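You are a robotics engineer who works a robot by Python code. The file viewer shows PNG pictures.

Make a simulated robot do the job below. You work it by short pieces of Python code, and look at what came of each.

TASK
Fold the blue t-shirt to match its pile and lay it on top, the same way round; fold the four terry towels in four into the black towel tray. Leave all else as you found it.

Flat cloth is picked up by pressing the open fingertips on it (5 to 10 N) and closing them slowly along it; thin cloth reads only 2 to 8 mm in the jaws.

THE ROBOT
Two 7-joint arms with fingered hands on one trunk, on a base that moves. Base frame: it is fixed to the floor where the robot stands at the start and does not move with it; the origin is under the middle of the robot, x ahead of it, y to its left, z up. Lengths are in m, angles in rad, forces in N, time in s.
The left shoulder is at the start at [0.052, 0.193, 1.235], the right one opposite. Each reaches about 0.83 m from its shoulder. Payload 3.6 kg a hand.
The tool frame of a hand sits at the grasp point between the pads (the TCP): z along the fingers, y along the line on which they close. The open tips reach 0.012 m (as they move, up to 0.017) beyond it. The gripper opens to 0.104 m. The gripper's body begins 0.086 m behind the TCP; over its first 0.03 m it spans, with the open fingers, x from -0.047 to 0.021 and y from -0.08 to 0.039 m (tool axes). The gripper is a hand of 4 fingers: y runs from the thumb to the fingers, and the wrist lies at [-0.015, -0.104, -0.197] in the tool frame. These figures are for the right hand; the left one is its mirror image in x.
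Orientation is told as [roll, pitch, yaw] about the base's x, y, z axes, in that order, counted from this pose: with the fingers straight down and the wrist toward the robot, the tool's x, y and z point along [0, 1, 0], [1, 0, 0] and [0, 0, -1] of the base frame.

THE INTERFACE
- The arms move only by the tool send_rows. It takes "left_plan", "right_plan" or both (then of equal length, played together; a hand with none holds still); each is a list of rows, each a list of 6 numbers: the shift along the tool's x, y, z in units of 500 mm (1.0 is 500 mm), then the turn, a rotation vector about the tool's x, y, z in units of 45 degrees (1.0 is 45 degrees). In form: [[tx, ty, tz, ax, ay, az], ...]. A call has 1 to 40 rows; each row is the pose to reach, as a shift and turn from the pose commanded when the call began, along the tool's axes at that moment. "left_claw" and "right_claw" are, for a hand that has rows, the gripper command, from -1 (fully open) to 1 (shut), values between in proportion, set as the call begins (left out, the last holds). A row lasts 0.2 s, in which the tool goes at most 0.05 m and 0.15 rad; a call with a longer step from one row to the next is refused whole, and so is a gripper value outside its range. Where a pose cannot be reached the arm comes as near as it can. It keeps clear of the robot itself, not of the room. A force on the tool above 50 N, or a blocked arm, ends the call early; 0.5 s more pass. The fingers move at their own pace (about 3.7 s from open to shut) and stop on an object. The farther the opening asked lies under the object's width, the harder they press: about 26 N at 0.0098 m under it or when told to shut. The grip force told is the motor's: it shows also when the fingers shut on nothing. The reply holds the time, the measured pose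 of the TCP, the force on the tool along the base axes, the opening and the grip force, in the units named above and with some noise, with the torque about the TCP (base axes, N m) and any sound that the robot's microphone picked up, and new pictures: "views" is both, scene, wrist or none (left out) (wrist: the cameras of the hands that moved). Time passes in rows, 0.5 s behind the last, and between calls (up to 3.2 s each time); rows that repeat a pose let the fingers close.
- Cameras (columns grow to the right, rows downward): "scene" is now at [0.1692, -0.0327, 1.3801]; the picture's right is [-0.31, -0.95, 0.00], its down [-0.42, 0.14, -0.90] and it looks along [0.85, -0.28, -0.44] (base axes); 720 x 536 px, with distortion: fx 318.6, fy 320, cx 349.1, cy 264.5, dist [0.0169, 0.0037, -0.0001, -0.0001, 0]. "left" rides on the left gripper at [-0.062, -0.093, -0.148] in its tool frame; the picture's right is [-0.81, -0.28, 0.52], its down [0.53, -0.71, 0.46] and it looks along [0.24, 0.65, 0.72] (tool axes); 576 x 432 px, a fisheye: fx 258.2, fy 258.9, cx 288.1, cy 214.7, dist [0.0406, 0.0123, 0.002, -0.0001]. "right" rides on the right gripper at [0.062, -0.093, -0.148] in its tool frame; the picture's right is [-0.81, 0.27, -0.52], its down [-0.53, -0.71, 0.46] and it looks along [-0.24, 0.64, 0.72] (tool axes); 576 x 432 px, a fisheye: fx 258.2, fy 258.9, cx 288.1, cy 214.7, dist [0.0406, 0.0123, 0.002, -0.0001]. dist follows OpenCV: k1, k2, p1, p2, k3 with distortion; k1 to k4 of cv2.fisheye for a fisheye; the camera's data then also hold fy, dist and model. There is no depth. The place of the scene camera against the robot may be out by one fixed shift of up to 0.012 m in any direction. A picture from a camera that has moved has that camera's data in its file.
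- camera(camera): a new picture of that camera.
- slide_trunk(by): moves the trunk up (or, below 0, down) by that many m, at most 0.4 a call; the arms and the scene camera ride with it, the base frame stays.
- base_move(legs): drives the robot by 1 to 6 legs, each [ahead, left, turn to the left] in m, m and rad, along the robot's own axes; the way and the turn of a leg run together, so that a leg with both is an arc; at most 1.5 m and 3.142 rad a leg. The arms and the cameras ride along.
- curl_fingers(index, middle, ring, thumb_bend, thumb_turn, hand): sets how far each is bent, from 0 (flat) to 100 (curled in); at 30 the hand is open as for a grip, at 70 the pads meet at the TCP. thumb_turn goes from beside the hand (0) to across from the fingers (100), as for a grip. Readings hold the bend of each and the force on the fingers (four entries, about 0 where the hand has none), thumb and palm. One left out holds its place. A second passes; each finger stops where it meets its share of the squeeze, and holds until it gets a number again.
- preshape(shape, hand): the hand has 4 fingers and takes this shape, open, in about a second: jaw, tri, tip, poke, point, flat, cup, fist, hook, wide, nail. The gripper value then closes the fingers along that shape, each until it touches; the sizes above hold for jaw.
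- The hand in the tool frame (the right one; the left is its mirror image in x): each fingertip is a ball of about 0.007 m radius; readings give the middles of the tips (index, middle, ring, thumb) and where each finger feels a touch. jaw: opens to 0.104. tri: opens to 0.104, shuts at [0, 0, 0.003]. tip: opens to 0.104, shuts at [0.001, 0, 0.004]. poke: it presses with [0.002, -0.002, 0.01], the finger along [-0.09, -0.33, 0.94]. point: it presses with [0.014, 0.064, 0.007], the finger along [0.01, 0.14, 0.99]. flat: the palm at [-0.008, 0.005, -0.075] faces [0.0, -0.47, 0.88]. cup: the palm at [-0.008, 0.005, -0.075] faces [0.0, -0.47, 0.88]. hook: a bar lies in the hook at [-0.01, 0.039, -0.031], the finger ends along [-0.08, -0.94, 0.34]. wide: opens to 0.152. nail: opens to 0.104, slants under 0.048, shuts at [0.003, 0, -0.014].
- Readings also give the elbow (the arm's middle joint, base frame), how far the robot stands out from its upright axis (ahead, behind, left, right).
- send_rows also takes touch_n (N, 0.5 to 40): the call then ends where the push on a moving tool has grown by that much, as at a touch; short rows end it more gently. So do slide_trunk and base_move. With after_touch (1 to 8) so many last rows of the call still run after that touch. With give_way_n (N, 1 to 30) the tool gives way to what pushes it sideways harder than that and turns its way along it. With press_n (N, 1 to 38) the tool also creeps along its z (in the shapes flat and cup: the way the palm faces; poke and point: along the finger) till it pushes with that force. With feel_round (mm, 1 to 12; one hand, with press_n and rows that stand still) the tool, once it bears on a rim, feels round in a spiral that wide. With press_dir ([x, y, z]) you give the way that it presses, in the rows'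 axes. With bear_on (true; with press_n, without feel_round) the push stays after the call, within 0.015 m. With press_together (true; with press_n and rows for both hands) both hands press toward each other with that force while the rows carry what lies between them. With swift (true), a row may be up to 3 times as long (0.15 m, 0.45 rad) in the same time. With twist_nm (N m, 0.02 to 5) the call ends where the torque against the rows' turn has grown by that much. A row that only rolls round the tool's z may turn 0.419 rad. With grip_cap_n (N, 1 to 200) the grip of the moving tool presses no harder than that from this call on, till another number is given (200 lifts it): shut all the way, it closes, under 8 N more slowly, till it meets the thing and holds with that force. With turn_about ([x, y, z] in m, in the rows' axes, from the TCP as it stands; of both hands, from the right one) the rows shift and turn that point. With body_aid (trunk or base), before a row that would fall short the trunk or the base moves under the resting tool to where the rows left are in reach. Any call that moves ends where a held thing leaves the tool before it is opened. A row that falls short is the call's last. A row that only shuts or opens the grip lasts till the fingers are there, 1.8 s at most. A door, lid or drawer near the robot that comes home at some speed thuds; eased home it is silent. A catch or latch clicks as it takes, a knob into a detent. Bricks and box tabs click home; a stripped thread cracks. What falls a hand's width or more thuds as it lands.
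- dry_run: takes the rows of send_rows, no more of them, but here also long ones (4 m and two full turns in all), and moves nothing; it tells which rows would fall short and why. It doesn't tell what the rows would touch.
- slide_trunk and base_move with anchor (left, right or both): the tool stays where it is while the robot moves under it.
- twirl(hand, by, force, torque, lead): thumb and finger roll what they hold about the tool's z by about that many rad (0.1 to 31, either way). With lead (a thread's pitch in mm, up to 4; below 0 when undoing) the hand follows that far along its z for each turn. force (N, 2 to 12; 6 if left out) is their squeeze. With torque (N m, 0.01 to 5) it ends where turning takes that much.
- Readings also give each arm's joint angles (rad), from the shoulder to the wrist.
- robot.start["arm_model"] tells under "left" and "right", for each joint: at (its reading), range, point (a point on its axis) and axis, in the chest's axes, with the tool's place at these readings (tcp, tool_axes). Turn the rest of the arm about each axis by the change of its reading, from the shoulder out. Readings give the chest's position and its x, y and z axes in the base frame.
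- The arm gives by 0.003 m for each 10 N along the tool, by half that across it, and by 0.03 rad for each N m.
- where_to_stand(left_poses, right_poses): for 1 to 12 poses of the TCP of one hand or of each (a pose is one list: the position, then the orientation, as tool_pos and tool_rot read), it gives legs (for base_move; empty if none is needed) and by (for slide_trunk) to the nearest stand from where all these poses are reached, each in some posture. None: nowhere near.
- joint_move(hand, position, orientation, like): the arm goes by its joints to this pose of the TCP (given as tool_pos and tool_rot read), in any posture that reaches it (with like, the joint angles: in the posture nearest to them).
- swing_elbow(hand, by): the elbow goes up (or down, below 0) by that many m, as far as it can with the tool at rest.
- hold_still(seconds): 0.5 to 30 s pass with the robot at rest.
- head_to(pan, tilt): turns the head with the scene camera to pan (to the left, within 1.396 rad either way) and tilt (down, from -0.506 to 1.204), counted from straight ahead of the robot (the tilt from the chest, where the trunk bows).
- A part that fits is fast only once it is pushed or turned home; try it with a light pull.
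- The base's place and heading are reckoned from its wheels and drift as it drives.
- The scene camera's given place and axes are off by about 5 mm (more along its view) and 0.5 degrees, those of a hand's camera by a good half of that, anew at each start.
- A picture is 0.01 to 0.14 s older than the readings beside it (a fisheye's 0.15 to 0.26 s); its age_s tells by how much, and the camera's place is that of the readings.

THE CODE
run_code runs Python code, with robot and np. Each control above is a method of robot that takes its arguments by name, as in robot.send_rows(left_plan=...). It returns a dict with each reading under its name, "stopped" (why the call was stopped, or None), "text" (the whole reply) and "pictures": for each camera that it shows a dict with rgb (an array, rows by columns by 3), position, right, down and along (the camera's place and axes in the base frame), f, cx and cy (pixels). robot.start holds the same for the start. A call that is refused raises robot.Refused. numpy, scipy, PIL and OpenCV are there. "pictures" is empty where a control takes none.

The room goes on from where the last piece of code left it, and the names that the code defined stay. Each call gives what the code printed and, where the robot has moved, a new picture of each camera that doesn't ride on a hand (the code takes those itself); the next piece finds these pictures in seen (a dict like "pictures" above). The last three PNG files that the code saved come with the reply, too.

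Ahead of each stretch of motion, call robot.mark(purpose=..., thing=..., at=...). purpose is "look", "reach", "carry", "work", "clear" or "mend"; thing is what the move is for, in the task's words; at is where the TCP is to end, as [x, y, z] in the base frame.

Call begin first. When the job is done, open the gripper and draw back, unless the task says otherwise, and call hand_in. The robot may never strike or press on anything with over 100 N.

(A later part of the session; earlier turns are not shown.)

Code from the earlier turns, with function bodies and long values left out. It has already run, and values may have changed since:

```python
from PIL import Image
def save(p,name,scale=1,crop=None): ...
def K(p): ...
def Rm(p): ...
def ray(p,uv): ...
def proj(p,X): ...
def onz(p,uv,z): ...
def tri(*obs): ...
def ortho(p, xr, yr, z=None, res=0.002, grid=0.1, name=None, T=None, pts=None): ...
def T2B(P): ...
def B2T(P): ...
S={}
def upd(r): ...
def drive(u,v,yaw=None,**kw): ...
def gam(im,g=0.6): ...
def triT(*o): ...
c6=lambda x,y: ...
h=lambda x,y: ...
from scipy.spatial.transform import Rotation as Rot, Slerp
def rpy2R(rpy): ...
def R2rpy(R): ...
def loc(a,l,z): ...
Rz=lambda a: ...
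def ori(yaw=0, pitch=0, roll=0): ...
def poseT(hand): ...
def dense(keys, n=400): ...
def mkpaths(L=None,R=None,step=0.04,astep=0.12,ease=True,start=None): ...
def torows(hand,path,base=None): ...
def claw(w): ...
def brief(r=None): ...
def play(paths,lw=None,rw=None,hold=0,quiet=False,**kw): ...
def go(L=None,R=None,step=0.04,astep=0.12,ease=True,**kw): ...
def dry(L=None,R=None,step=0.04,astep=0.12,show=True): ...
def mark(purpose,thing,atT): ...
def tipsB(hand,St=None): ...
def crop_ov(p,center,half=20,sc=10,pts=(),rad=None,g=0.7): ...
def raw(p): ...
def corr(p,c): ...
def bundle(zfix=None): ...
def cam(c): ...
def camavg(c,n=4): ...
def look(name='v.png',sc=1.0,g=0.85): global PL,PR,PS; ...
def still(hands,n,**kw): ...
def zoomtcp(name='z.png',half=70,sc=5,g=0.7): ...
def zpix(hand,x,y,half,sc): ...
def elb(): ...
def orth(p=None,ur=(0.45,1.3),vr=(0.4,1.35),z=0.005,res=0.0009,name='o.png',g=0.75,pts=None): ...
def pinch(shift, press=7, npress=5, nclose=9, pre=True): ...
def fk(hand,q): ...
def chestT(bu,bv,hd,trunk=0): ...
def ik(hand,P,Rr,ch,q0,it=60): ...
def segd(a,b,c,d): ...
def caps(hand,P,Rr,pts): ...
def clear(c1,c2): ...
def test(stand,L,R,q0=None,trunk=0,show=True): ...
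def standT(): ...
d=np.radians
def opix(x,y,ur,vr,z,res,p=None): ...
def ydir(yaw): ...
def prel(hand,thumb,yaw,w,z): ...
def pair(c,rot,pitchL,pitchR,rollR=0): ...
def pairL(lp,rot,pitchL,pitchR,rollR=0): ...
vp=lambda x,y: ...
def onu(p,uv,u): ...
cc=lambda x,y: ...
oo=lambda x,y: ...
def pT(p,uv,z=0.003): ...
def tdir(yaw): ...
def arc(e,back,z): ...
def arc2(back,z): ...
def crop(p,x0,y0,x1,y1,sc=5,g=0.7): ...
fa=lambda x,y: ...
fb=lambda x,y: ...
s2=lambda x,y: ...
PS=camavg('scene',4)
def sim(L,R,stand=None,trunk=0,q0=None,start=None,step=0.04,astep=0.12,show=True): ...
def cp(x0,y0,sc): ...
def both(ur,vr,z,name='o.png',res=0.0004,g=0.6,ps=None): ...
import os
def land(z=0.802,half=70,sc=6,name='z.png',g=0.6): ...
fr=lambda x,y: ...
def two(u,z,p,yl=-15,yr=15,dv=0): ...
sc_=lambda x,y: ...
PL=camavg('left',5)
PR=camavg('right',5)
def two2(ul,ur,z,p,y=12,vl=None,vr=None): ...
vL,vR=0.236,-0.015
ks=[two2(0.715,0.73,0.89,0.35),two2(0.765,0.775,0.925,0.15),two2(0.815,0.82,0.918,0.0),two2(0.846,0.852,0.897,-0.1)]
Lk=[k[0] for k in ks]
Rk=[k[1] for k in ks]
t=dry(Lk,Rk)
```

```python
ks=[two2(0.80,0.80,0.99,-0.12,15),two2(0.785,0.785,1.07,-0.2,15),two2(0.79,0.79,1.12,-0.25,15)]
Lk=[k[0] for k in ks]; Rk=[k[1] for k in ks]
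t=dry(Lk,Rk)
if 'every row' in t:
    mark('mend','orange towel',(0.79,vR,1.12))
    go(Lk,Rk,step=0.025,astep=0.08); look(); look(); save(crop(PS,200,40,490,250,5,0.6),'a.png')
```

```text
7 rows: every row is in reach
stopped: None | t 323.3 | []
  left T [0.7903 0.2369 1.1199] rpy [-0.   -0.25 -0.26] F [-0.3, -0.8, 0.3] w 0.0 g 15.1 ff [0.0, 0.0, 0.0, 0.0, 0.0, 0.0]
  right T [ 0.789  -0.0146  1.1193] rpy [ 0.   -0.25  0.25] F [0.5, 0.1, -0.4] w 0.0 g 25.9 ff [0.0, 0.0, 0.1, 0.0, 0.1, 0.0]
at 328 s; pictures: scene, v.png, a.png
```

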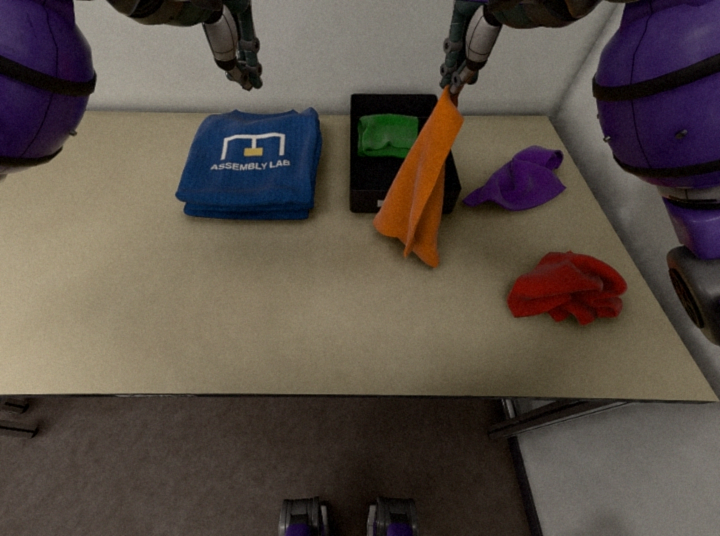

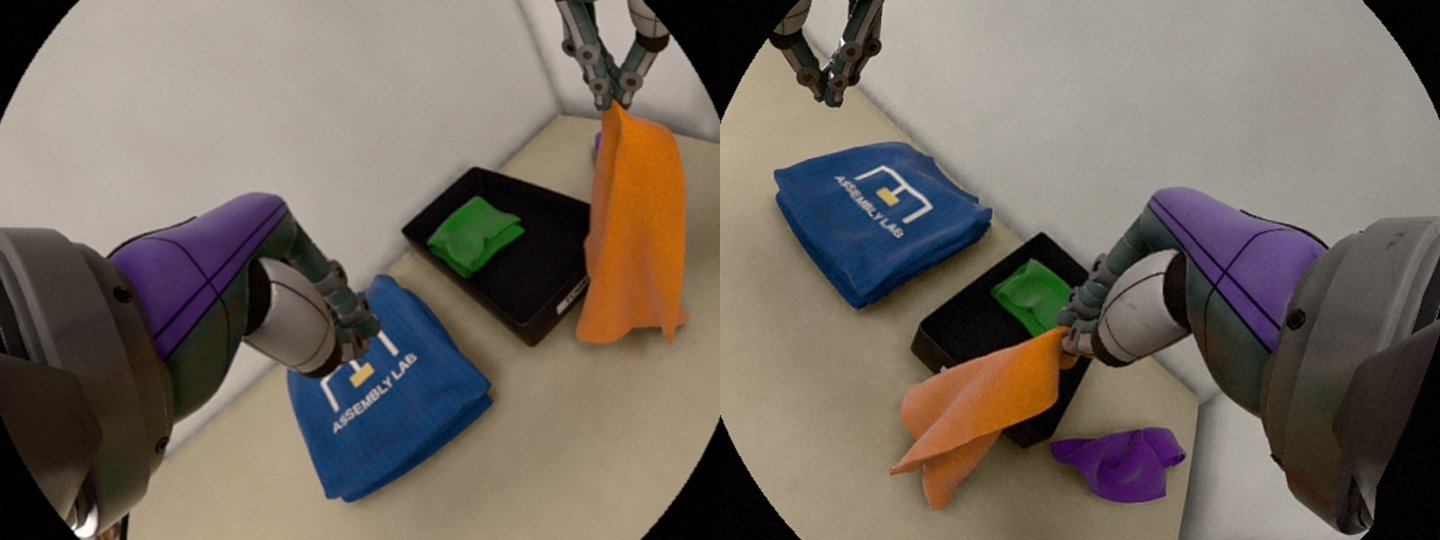

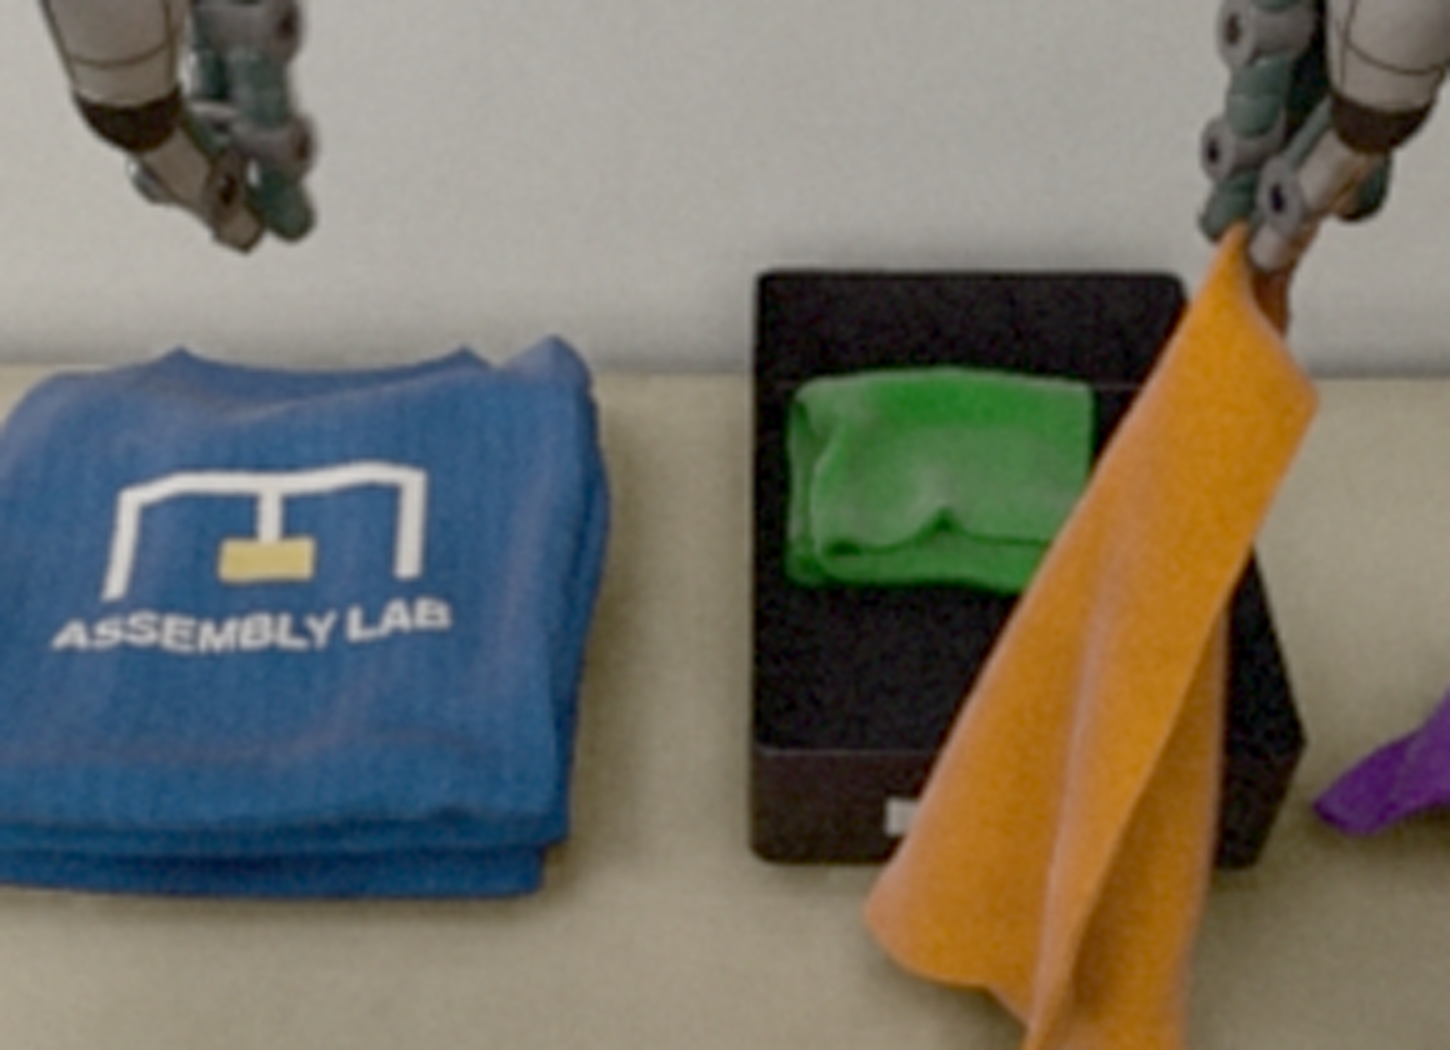

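```python
PS=camavg('scene',4);PL=camavg('left',4);PR=camavg('right',4)
save(np.hstack([crop(PS,360,70,480,280,4.5,0.6),crop(PL,440,70,570,280,4.5,0.6),crop(PR,120,222,290,432,4.5,0.6)]),'z.png')
brief()
```

```text
left T [0.7903 0.2369 1.1199] rpy [-0.   -0.25 -0.26] F [-0.3, -0.8, 0.3] w 0.0 g 15.1 ff [0.0, 0.0, 0.0, 0.0, 0.0, 0.0]
  right T [ 0.789  -0.0146  1.1193] rpy [ 0.   -0.25  0.25] F [0.5, 0.1, -0.4] w 0.0 g 25.9 ff [0.0, 0.0, 0.1, 0.0, 0.1, 0.0]
at 328 s; pictures: z.png
```

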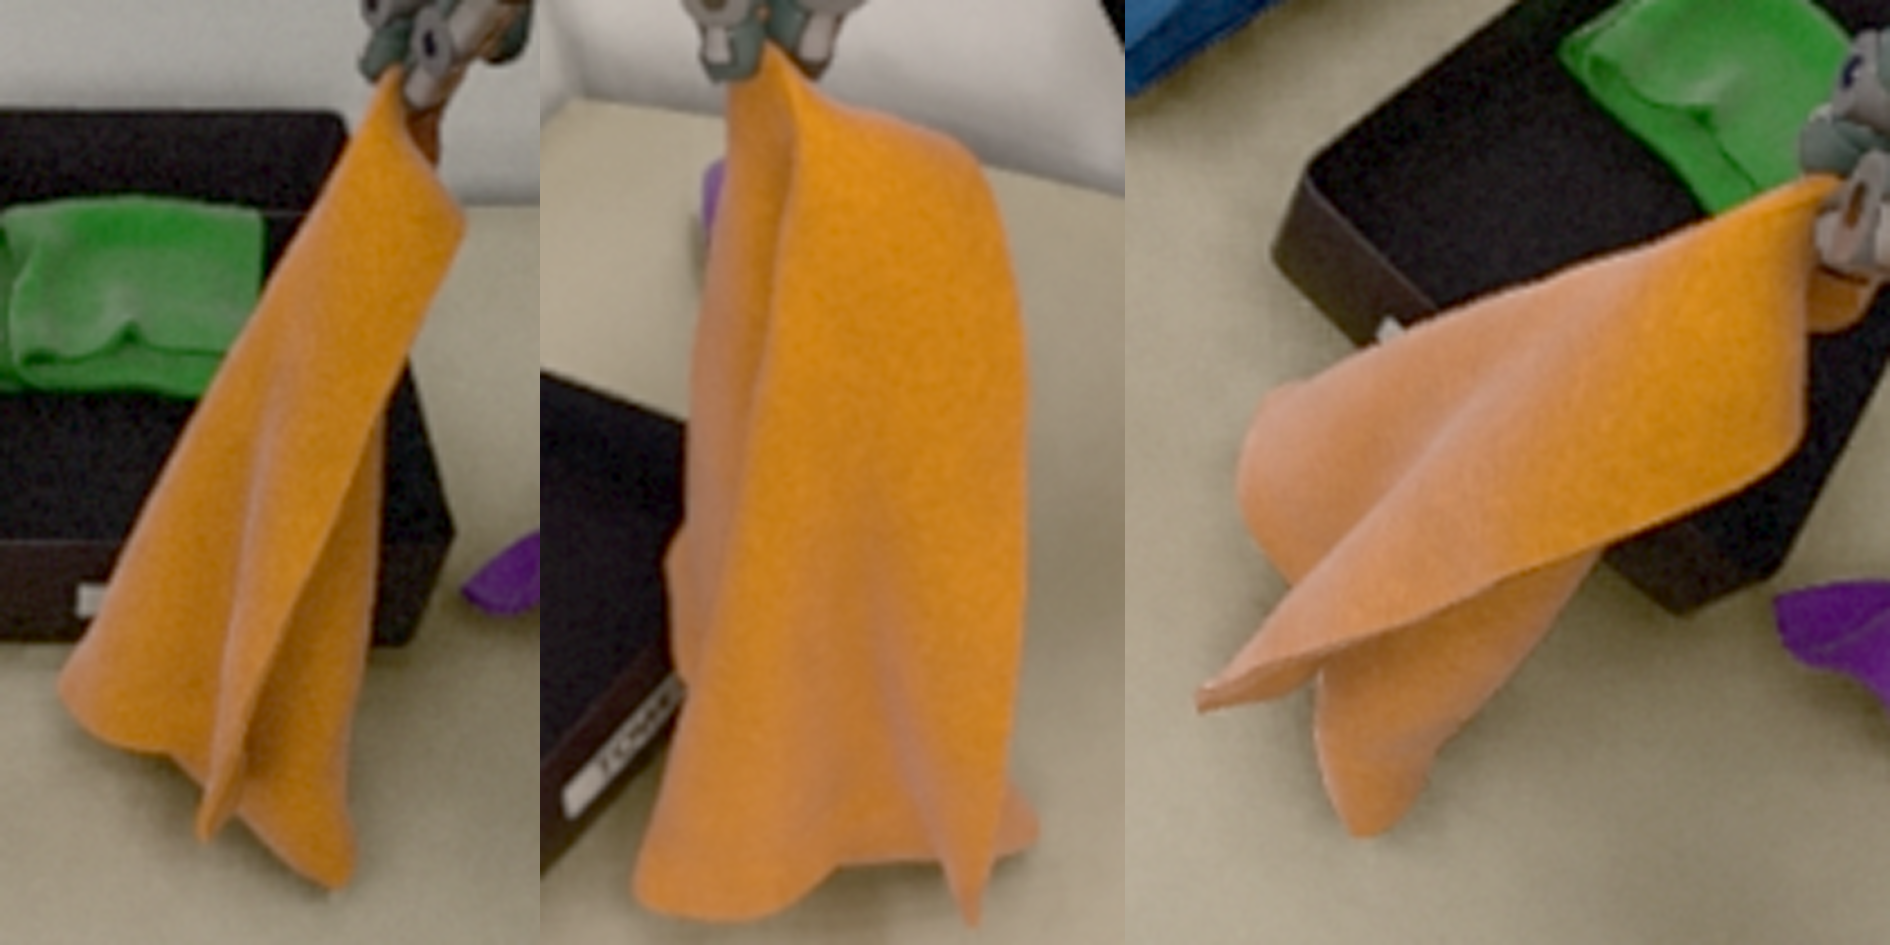

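```python
fs=cp(360,70,4.5); fl0=cp(440,70,4.5); fl=lambda x,y:fl0(x-540,y); fr0=cp(120,222,4.5); fr=lambda x,y:fr0(x-1125,y)
for nm,s,l,r_ in (('A',(205,840),(972,925),(1199,711)),('low',(335,890),(1036,835),(1365,835)),('bend',(464,220),(975,160),(1802,440)),('cone',(60,690),(640,890),(1240,480))):
    print(nm,triT((PS,fs(*s)),(PL,fl(*l)),(PR,fr(*r_))))
# points along the hanging edge: rays of the left camera against the edge line of the right camera
def edgept(pa,uv,pb,poly):
    best=None
    poly=np.array(poly,float)
    for i in range(len(poly)-1):
        for s in np.linspace(0,1,25):
            q=poly[i]*(1-s)+poly[i+1]*s
            X,e=triT((pa,uv),(pb,q)); e=np.abs(np.array(e)).sum()
            if best is None or e<best[0]: best=(e,X)
    return best[1].round(4),round(best[0],2)
polyR=[fr(*p) for p in ((1199,711),(1260,698),(1325,655),(1420,618),(1500,582),(1600,547),(1760,480))]
for p in ((990,860),(1002,780),(1015,650),(1025,500),(1025,330)):
    print(p,edgept(PL,fl(*p),PR,polyR))
polyR2=[fr(*p) for p in ((1199,692),(1260,635),(1320,590),(1400,500),(1500,400))]
for p in ((950,870),(925,790),(900,700)):
    print(p,edgept(PL,fl(*p),PR,polyR2))
```

```text
A (array([0.7125, 0.0119, 0.8506]), [[-0.3, -0.0], [0.6, 0.4], [0.7, -0.3]])
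low (array([ 0.7208, -0.0553,  0.803 ]), [[1.2, -0.5], [-0.6, 0.7], [-0.8, 0.1]])
bend (array([ 0.7579, -0.0309,  1.0864]), [[-0.7, 1.3], [-4.5, -5.7], [-5.3, 5.2]])
cone (array([0.801 , 0.0611, 0.8353]), [[2.1, 1.8], [8.8, 4.3], [4.0, -12.8]])
(990, 860) (array([0.7158, 0.0059, 0.881 ]), np.float64(0.3))
(1002, 780) (array([0.72  , 0.0015, 0.9151]), np.float64(0.0))
(1015, 650) (array([ 0.7255, -0.0024,  0.9651]), np.float64(0.4))
(1025, 500) (array([ 0.7305, -0.0088,  1.0097]), np.float64(0.4))
(1025, 330) (array([ 0.7361, -0.0159,  1.0518]), np.float64(0.0))
(950, 870) (array([0.7246, 0.0144, 0.8779]), np.float64(0.4))
(925, 790) (array([0.7396, 0.0111, 0.9051]), np.float64(0.1))
(900, 700) (array([0.7524, 0.0091, 0.9371]), np.float64(0.5))
at 328 s; pictures: none, as the robot has not moved
```

```python
def side(psi,beta):
    # closing line horizontal at azimuth psi, fingers point to azimuth psi-90 (left hand), beta below the horizontal
    y=np.array([np.cos(psi),np.sin(psi),0]); hz=np.array([np.sin(psi),-np.cos(psi),0])
    z=np.cos(beta)*hz+np.array([0,0,-np.sin(beta)]); x=np.cross(y,z)
    return np.stack([x,y,z],1)
G=np.array([0.733,-0.001,0.874])
for psi,be in ((55,20),(50,25),(45,20),(60,30)):
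    Rg=side(d(psi),d(be))
    Lk=[((0.70,0.16,1.0),Slerp([0,1],Rot.from_matrix([poseT('left')[1],Rg]))(0.6).as_matrix()),(G-0.075*Rg[:,2],Rg)]
    print(psi,be); t=dry(Lk+[(G,Rg)],None); sim(Lk+[(G,Rg)],None)
print(robot.start['arm_model']['left']['range'])
```

```text
55 20
17 rows: every row is in reach
sim: max err [0.     0.0001] min clear 0.146 min elbow z [0.9232 1.0847] R elbow v min -0.23 j4 max [2.44 2.07] q end [ 0.4 -0.2 -0.8  1.5 -1.3 -0.9  2.6] [ 1.3  0.6 -0.5  2.1  0.7 -1.6  0.5]
50 25
16 rows: every row is in reach
sim: max err [0.     0.0001] min clear 0.145 min elbow z [0.9224 1.0847] R elbow v min -0.23 j4 max [2.44 2.07] q end [ 0.4 -0.1 -0.8  1.6 -1.1 -0.9  2.4] [ 1.3  0.6 -0.5  2.1  0.7 -1.6  0.5]
45 20
16 rows: every row is in reach
sim: max err [0.0001 0.0001] min clear 0.149 min elbow z [0.9244 1.0847] R elbow v min -0.23 j4 max [2.43 2.07] q end [ 0.3 -0.2 -0.6  1.6 -1.1 -0.6  2.3] [ 1.3  0.6 -0.5  2.1  0.7 -1.6  0.5]
60 30
16 rows: every row is in reach
sim: max err [0.     0.0001] min clear 0.117 min elbow z [0.9244 1.0847] R elbow v min -0.23 j4 max [2.43 2.07] q end [ 0.5 -0.1 -1.   1.5 -1.  -1.3  2.5] [ 1.3  0.6 -0.5  2.1  0.7 -1.6  0.5]
[[-1.15192, 2.96706], [-0.40143, 2.56563], [-2.56563, 2.56563], [0.03491, 2.51327], [-2.86234, 2.86234], [-2.00713, 2.00713], [-3.00197, 3.00197]]
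at 328 s; pictures: scene
```

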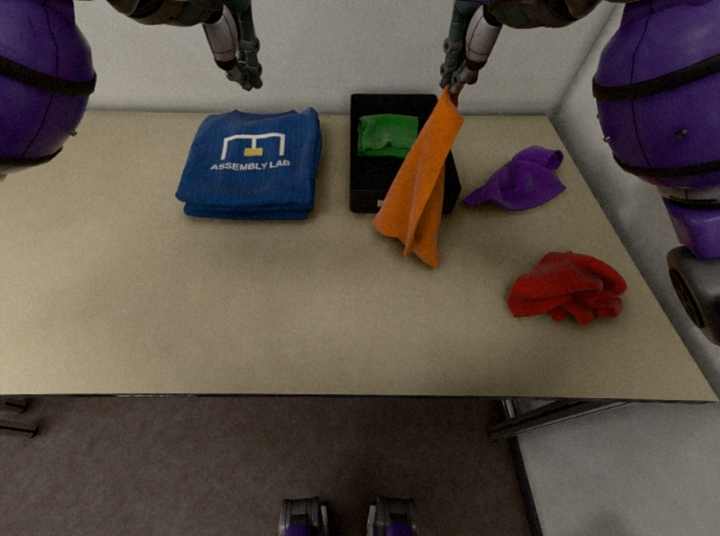

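```python
Rg=side(d(50),d(25))
Lk=[((0.715,0.15,1.0),Slerp([0,1],Rot.from_matrix([poseT('left')[1],Rg]))(0.55).as_matrix()),(G-0.07*Rg[:,2],Rg)]
mark('mend','orange towel',G)
go(Lk,None,lw=0.05,step=0.035,astep=0.12); elb(); look()
print(S['left_joint angles'])
```

```text
stopped: None | t 331.4 | []
  left T [0.6849 0.0398 0.9035] rpy [-1.14  0.    0.88] F [-1.0, -1.5, 1.0] w 0.0508 g 0.0 ff [0.1, 0.0, 0.0, 0.0, 0.1, 0.0]
  right T [ 0.789  -0.0146  1.1193] rpy [ 0.   -0.25  0.25] F [0.4, 0.1, -0.5] w 0.0 g 26.4 ff [0.0, 0.0, 0.0, 0.0, 0.1, 0.0]
  elbows T [0.2979 0.2998 0.921 ] [ 0.5166 -0.2319  1.086 ]
[0.351, 0.049, -0.892, 1.906, -0.976, -1.08, 2.316]
at 331 s; pictures: scene, v.png
```

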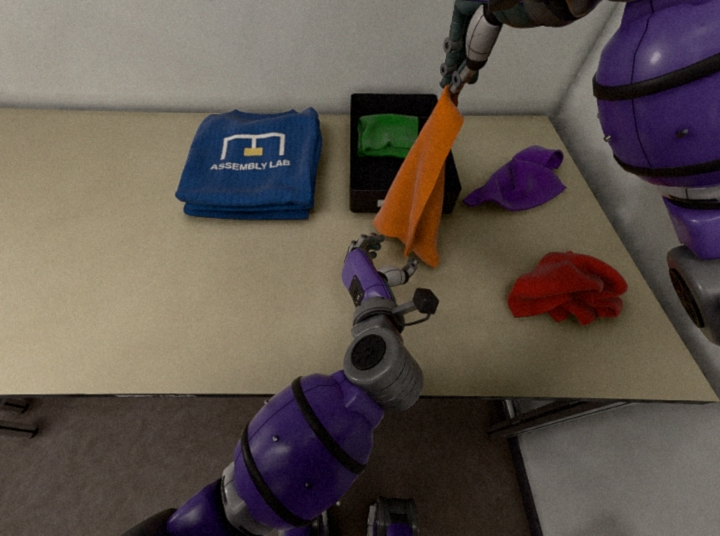

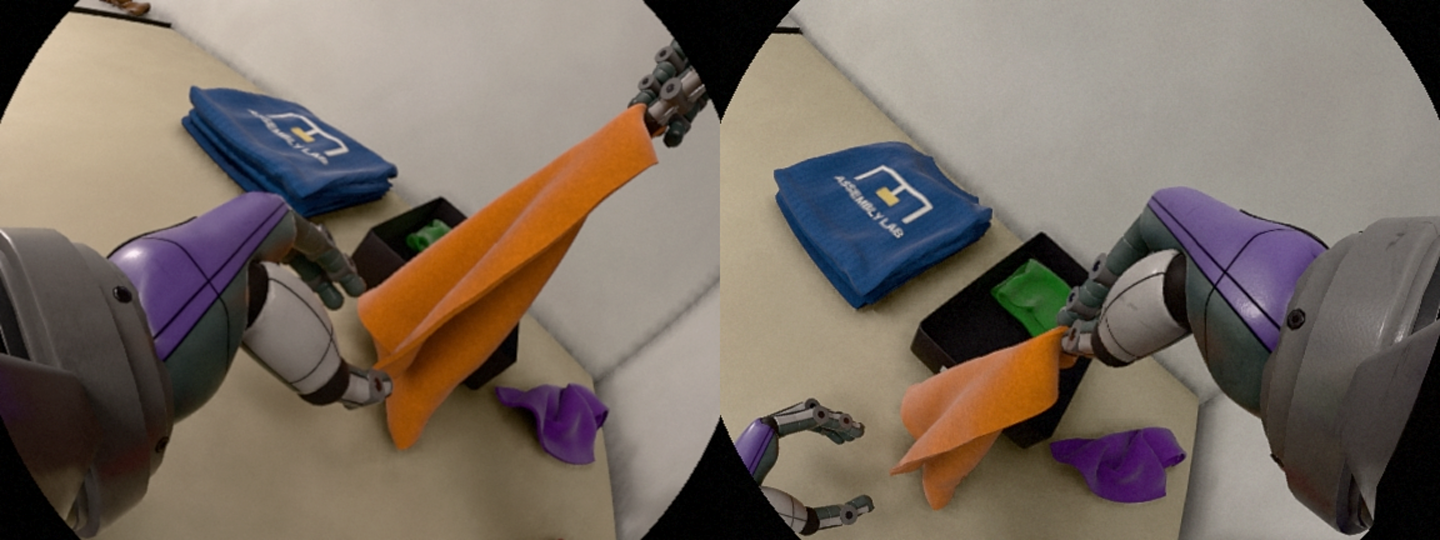

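```python
Pl,Rl=poseT('left')
tp=[T2B(B2T(t_)+G-Pl) for t_ in tipsB('left')]+[T2B(G)]
ims=[crop_ov(p,proj(p,T2B(G))[0],55,5.5,pts=tp,rad=0.004,g=0.6) for p in (PS,PL,PR)]
Image.fromarray(np.hstack(ims)).save('z.png')
```

```text
at 331 s; pictures: z.png
```

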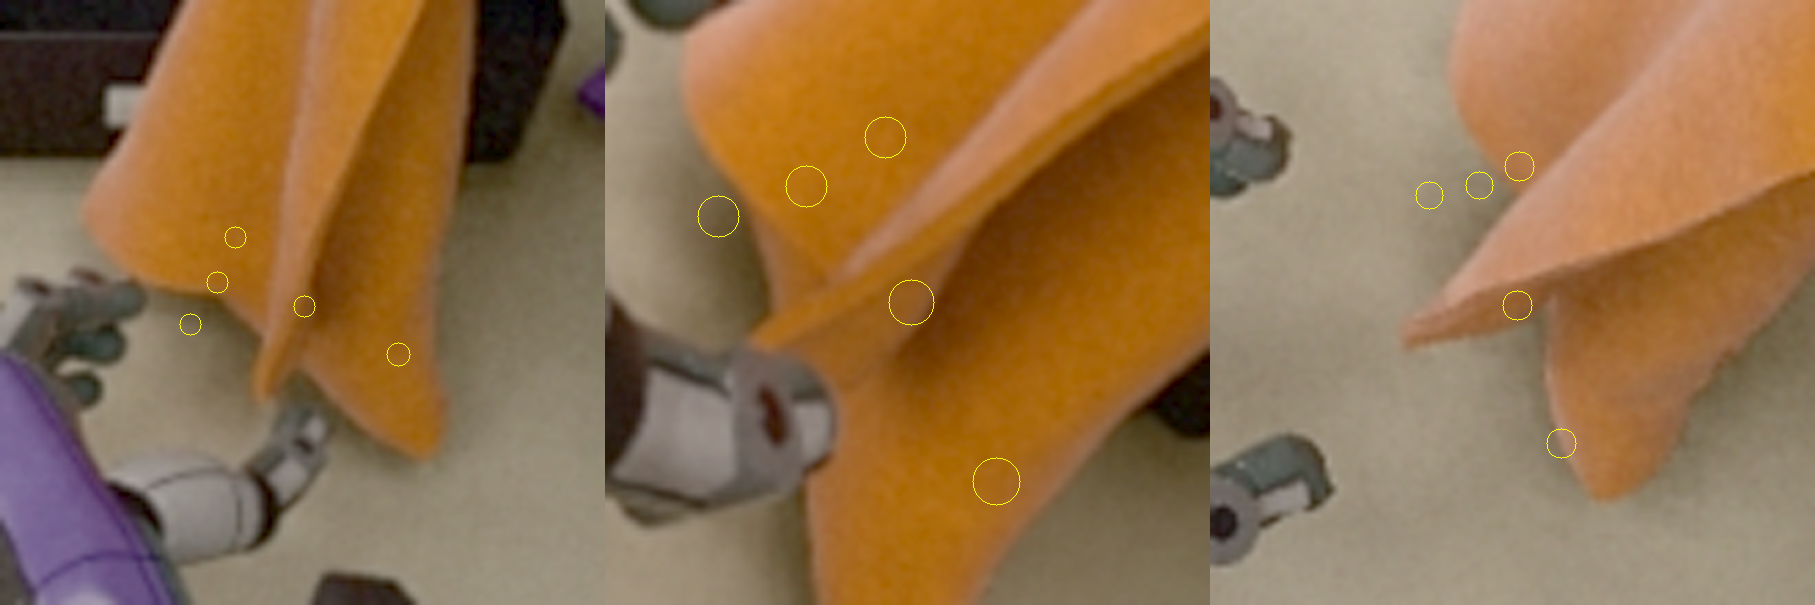

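```python
G=np.array([0.731,0.003,0.877])
go([(G,Rg)],None,lw=0.04,step=0.022); look()
ims=[crop_ov(p,proj(p,T2B(G))[0],55,5.5,g=0.6) for p in (PS,PL,PR)]
Image.fromarray(np.hstack(ims)).save('z.png')
```

```text
stopped: None | t 332.7 | []
  left T [0.7303 0.0032 0.8763] rpy [-1.14  0.    0.87] F [-0.7, -1.4, 1.3] w 0.04 g 0.0 ff [0.1, 0.0, 0.1, 0.1, 0.1, 0.0]
  right T [ 0.7889 -0.0145  1.1192] rpy [ 0.   -0.25  0.25] F [0.7, 0.1, -0.7] w 0.0 g 26.5 ff [0.0, 0.0, 0.0, 0.0, 0.1, 0.0]
at 333 s; pictures: scene, v.png, z.png
```

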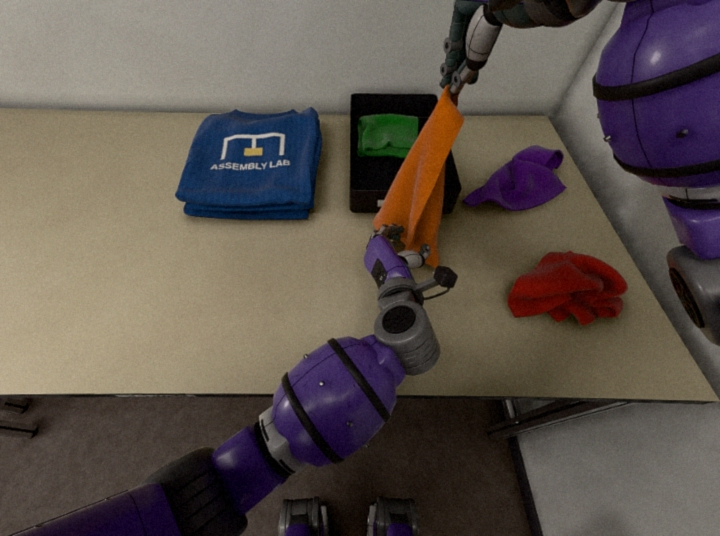

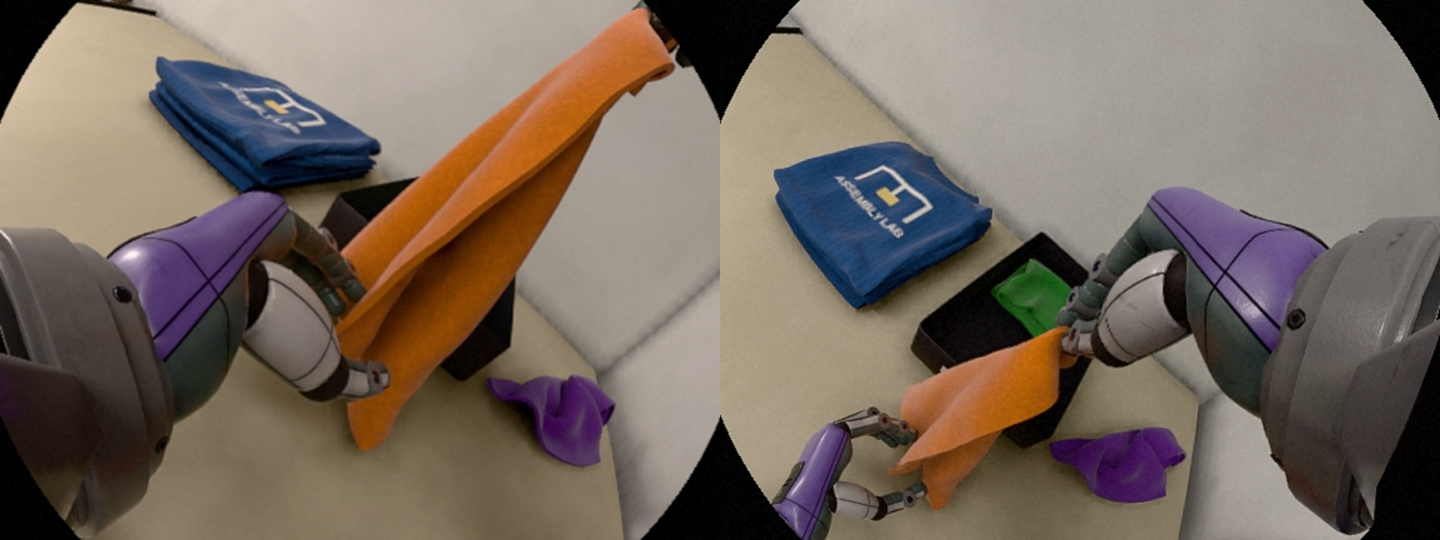

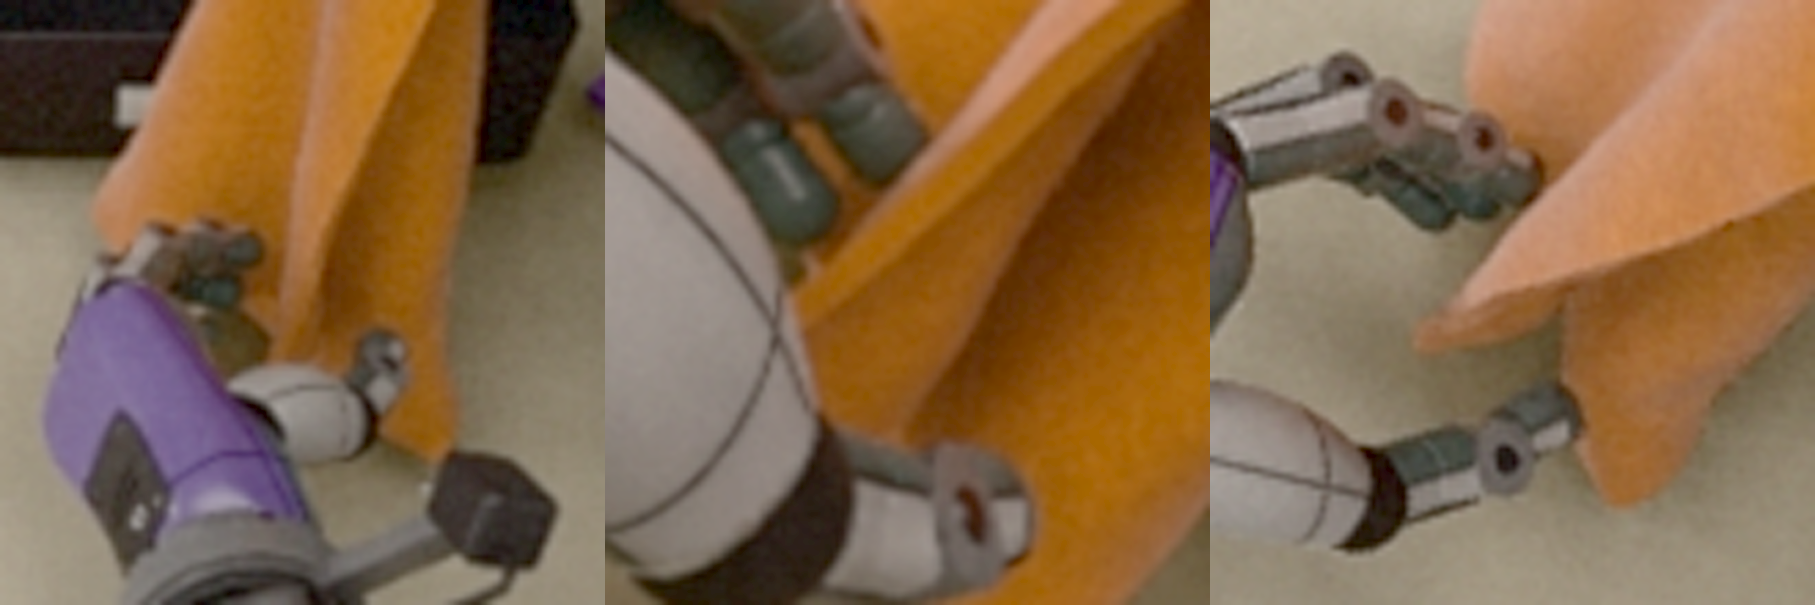

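```python
r=still(('left',),8,left_claw=1)
Rend=ori(d(-15),-0.25)
sl=lambda a,b,s: Slerp([0,1],Rot.from_matrix([a,b]))(s).as_matrix()
Lk=[((0.728,0.06,0.905),sl(Rg,Rend,0.15)),((0.745,0.16,0.99),sl(Rg,Rend,0.55)),((0.785,0.222,1.12),Rend)]
t=dry(Lk,None); sim(Lk,None)
if 'every row' in t:
    go(Lk,None,step=0.028,astep=0.1); look(); look(); save(crop(PS,200,40,490,250,5,0.6),'a.png')
```

```text
stopped: None | t 336.6 | []
  left T [0.7306 0.0031 0.8768] rpy [-1.14  0.    0.87] F [-0.7, -1.3, 1.2] w 0.0 g 26.1 ff [0.0, 0.0, 0.1, 0.0, 0.0, 0.0]
  right T [ 0.789  -0.0146  1.1193] rpy [ 0.   -0.25  0.25] F [0.7, 0.1, -0.8] w 0.0 g 26.0 ff [0.0, 0.0, 0.1, 0.0, 0.0, 0.0]
14 rows: every row is in reach
sim: max err [0. 0.] min clear 0.132 min elbow z [0.9276 1.0848] R elbow v min -0.23 j4 max [2.26 2.07] q end [ 1.5  0.7 -0.8  2.1  0.8 -1.5  0.8] [ 1.3  0.6 -0.5  2.1  0.7 -1.6  0.5]
stopped: None | t 340.5 | []
  left T [0.7848 0.2215 1.1202] rpy [-0.   -0.25 -0.26] F [0.1, -0.9, 0.1] w 0.0 g 26.3 ff [0.0, 0.1, 0.1, 0.0, 0.0, 0.0]
  right T [ 0.7889 -0.0144  1.1192] rpy [ 0.   -0.25  0.25] F [0.5, 0.3, -0.4] w 0.0 g 26.3 ff [0.1, 0.0, 0.1, 0.0, 0.1, 0.1]
at 342 s; pictures: scene, v.png, a.png
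```

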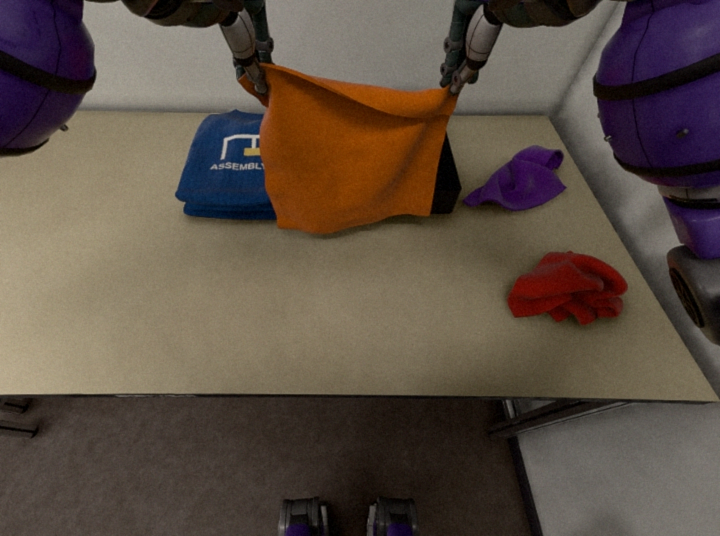

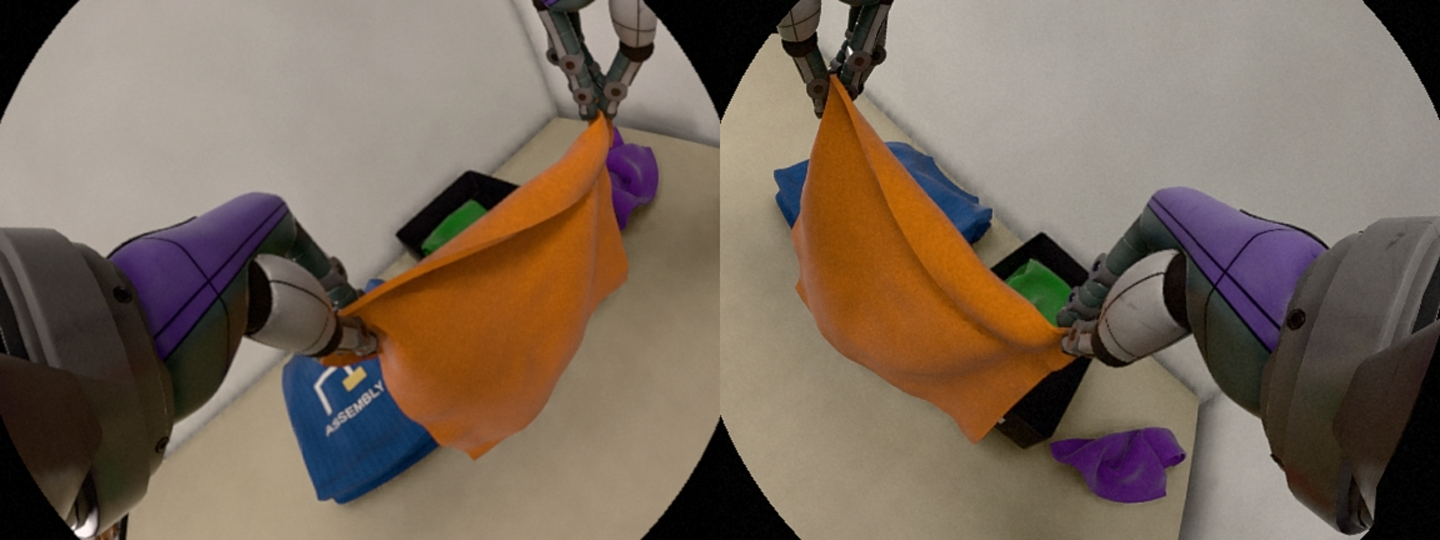

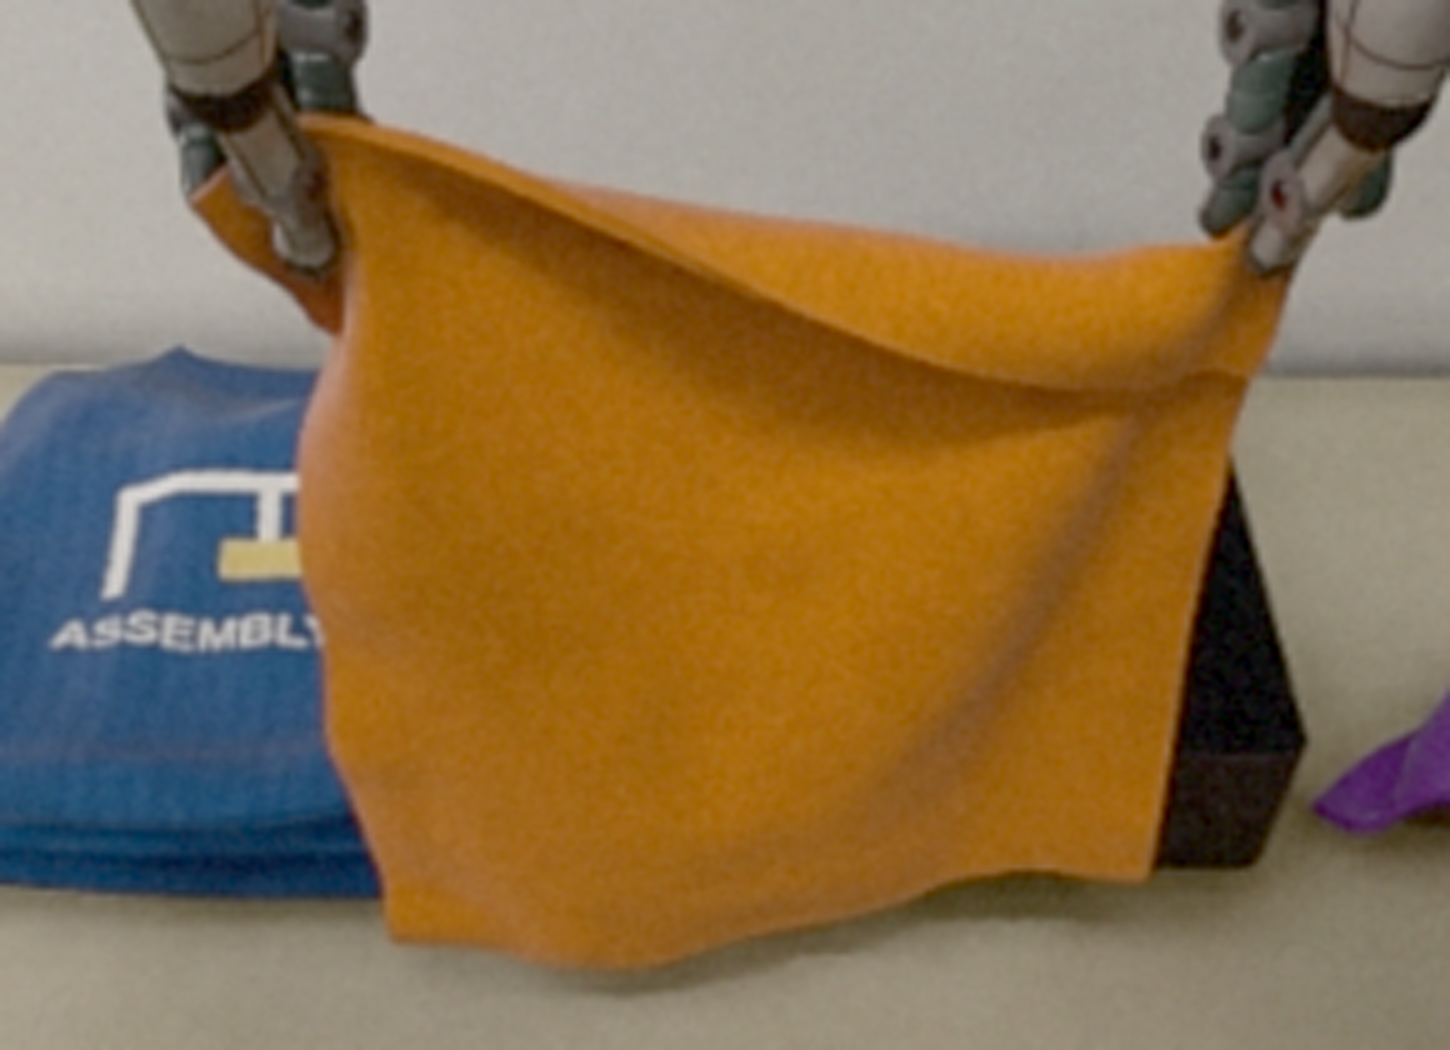

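```python
fs=cp(200,40,5)
print('BL',triT((PS,fs(390,940)),(PL,vp(473,460))))
print('BR',triT((PS,fs(1148,880)),(PL,vp(627,277)),(PR,vp(977,443))))
print('TL',triT((PS,fs(190,198)),(PL,vp(320,362))))
print('mid bottom',onu(PS,fs(630,968),0.765))
print(poseT('left')[0],poseT('right')[0])
def two3(ul,ur,zl,zr,p,vl,vr,y=15,rl=0.0): return ((ul,vl,zl),ori(d(-y),p,rl)),((ur,vr,zr),ori(d(y),p))
ks=[two3(0.792,0.792,1.10,1.085,-0.22,0.227,-0.017,15,0.15),two3(0.775,0.775,1.07,1.052,-0.15,0.228,-0.017,15,0.25),two3(0.70,0.70,1.0,0.98,0.0,0.228,-0.017,17,0.25),two3(0.612,0.612,0.915,0.895,0.18,0.228,-0.017,20,0.25)]
Lk=[k[0] for k in ks]; Rk=[k[1] for k in ks]
t=dry(Lk,Rk); sim(Lk,Rk)
```

```text
BL (array([0.7788, 0.251 , 0.8524]), [[0.1, -0.1], [-0.1, 0.2]])
BR (array([ 0.7994, -0.0412,  0.8659]), [[0.1, -0.9], [-0.7, 0.6], [-0.2, 1.5]])
TL (array([0.7837, 0.2504, 1.1223]), [[0.1, 0.1], [-0.2, 0.0]])
mid bottom [0.765  0.1583 0.8522]
[0.7848 0.2215 1.1202] [ 0.7889 -0.0144  1.1192]
10 rows: every row is in reach
sim: max err [0. 0.] min clear 0.098 min elbow z [1.0672 1.0131] R elbow v min -0.28 j4 max [2.37 2.34] q end [ 1.2  0.7 -1.2  2.4  0.5 -1.8  0.9] [ 0.7  0.7 -0.7  2.3  0.6 -1.6  0.6]
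at 342 s; pictures: scene
```

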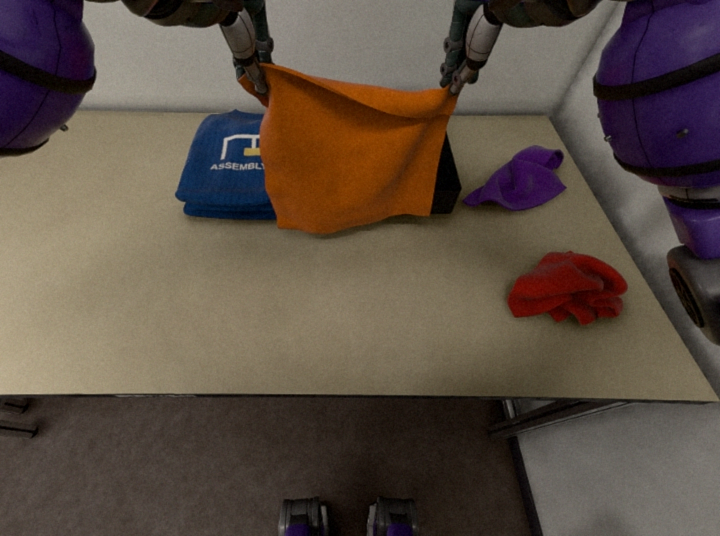

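```python
ks=[two3(0.812,0.808,1.10,1.085,-0.22,0.226,-0.017,15,0.15),two3(0.798,0.794,1.068,1.05,-0.18,0.227,-0.017,15,0.25),two3(0.755,0.751,1.046,1.028,-0.1,0.227,-0.017,15,0.25),two3(0.68,0.68,0.986,0.967,0.03,0.227,-0.017,17,0.25),two3(0.602,0.602,0.912,0.893,0.18,0.227,-0.017,20,0.25)]
Lk=[k[0] for k in ks]; Rk=[k[1] for k in ks]
t=dry(Lk,Rk)
if 'every row' in t:
    mark('work','orange towel',(0.602,-0.017,0.893))
    go(Lk,Rk,step=0.018,astep=0.07); look(); orth(PS,(0.5,0.9),(-0.1,0.35),z=0.003,res=0.0005,name='o.png')
```

```text
10 rows: every row is in reach
stopped: None | t 346.6 | []
  left T [0.6017 0.2279 0.9115] rpy [ 0.25  0.18 -0.35] F [0.1, -1.5, 0.1] w 0.0 g 26.3 ff [0.0, 0.0, 0.0, 0.0, 0.0, 0.1]
  right T [ 0.6035 -0.0183  0.8933] rpy [-0.    0.18  0.35] F [0.4, 1.0, 0.2] w 0.0 g 25.6 ff [0.1, 0.0, 0.0, 0.0, 0.0, 0.0]
at 347 s; pictures: scene, v.png, o.png
```

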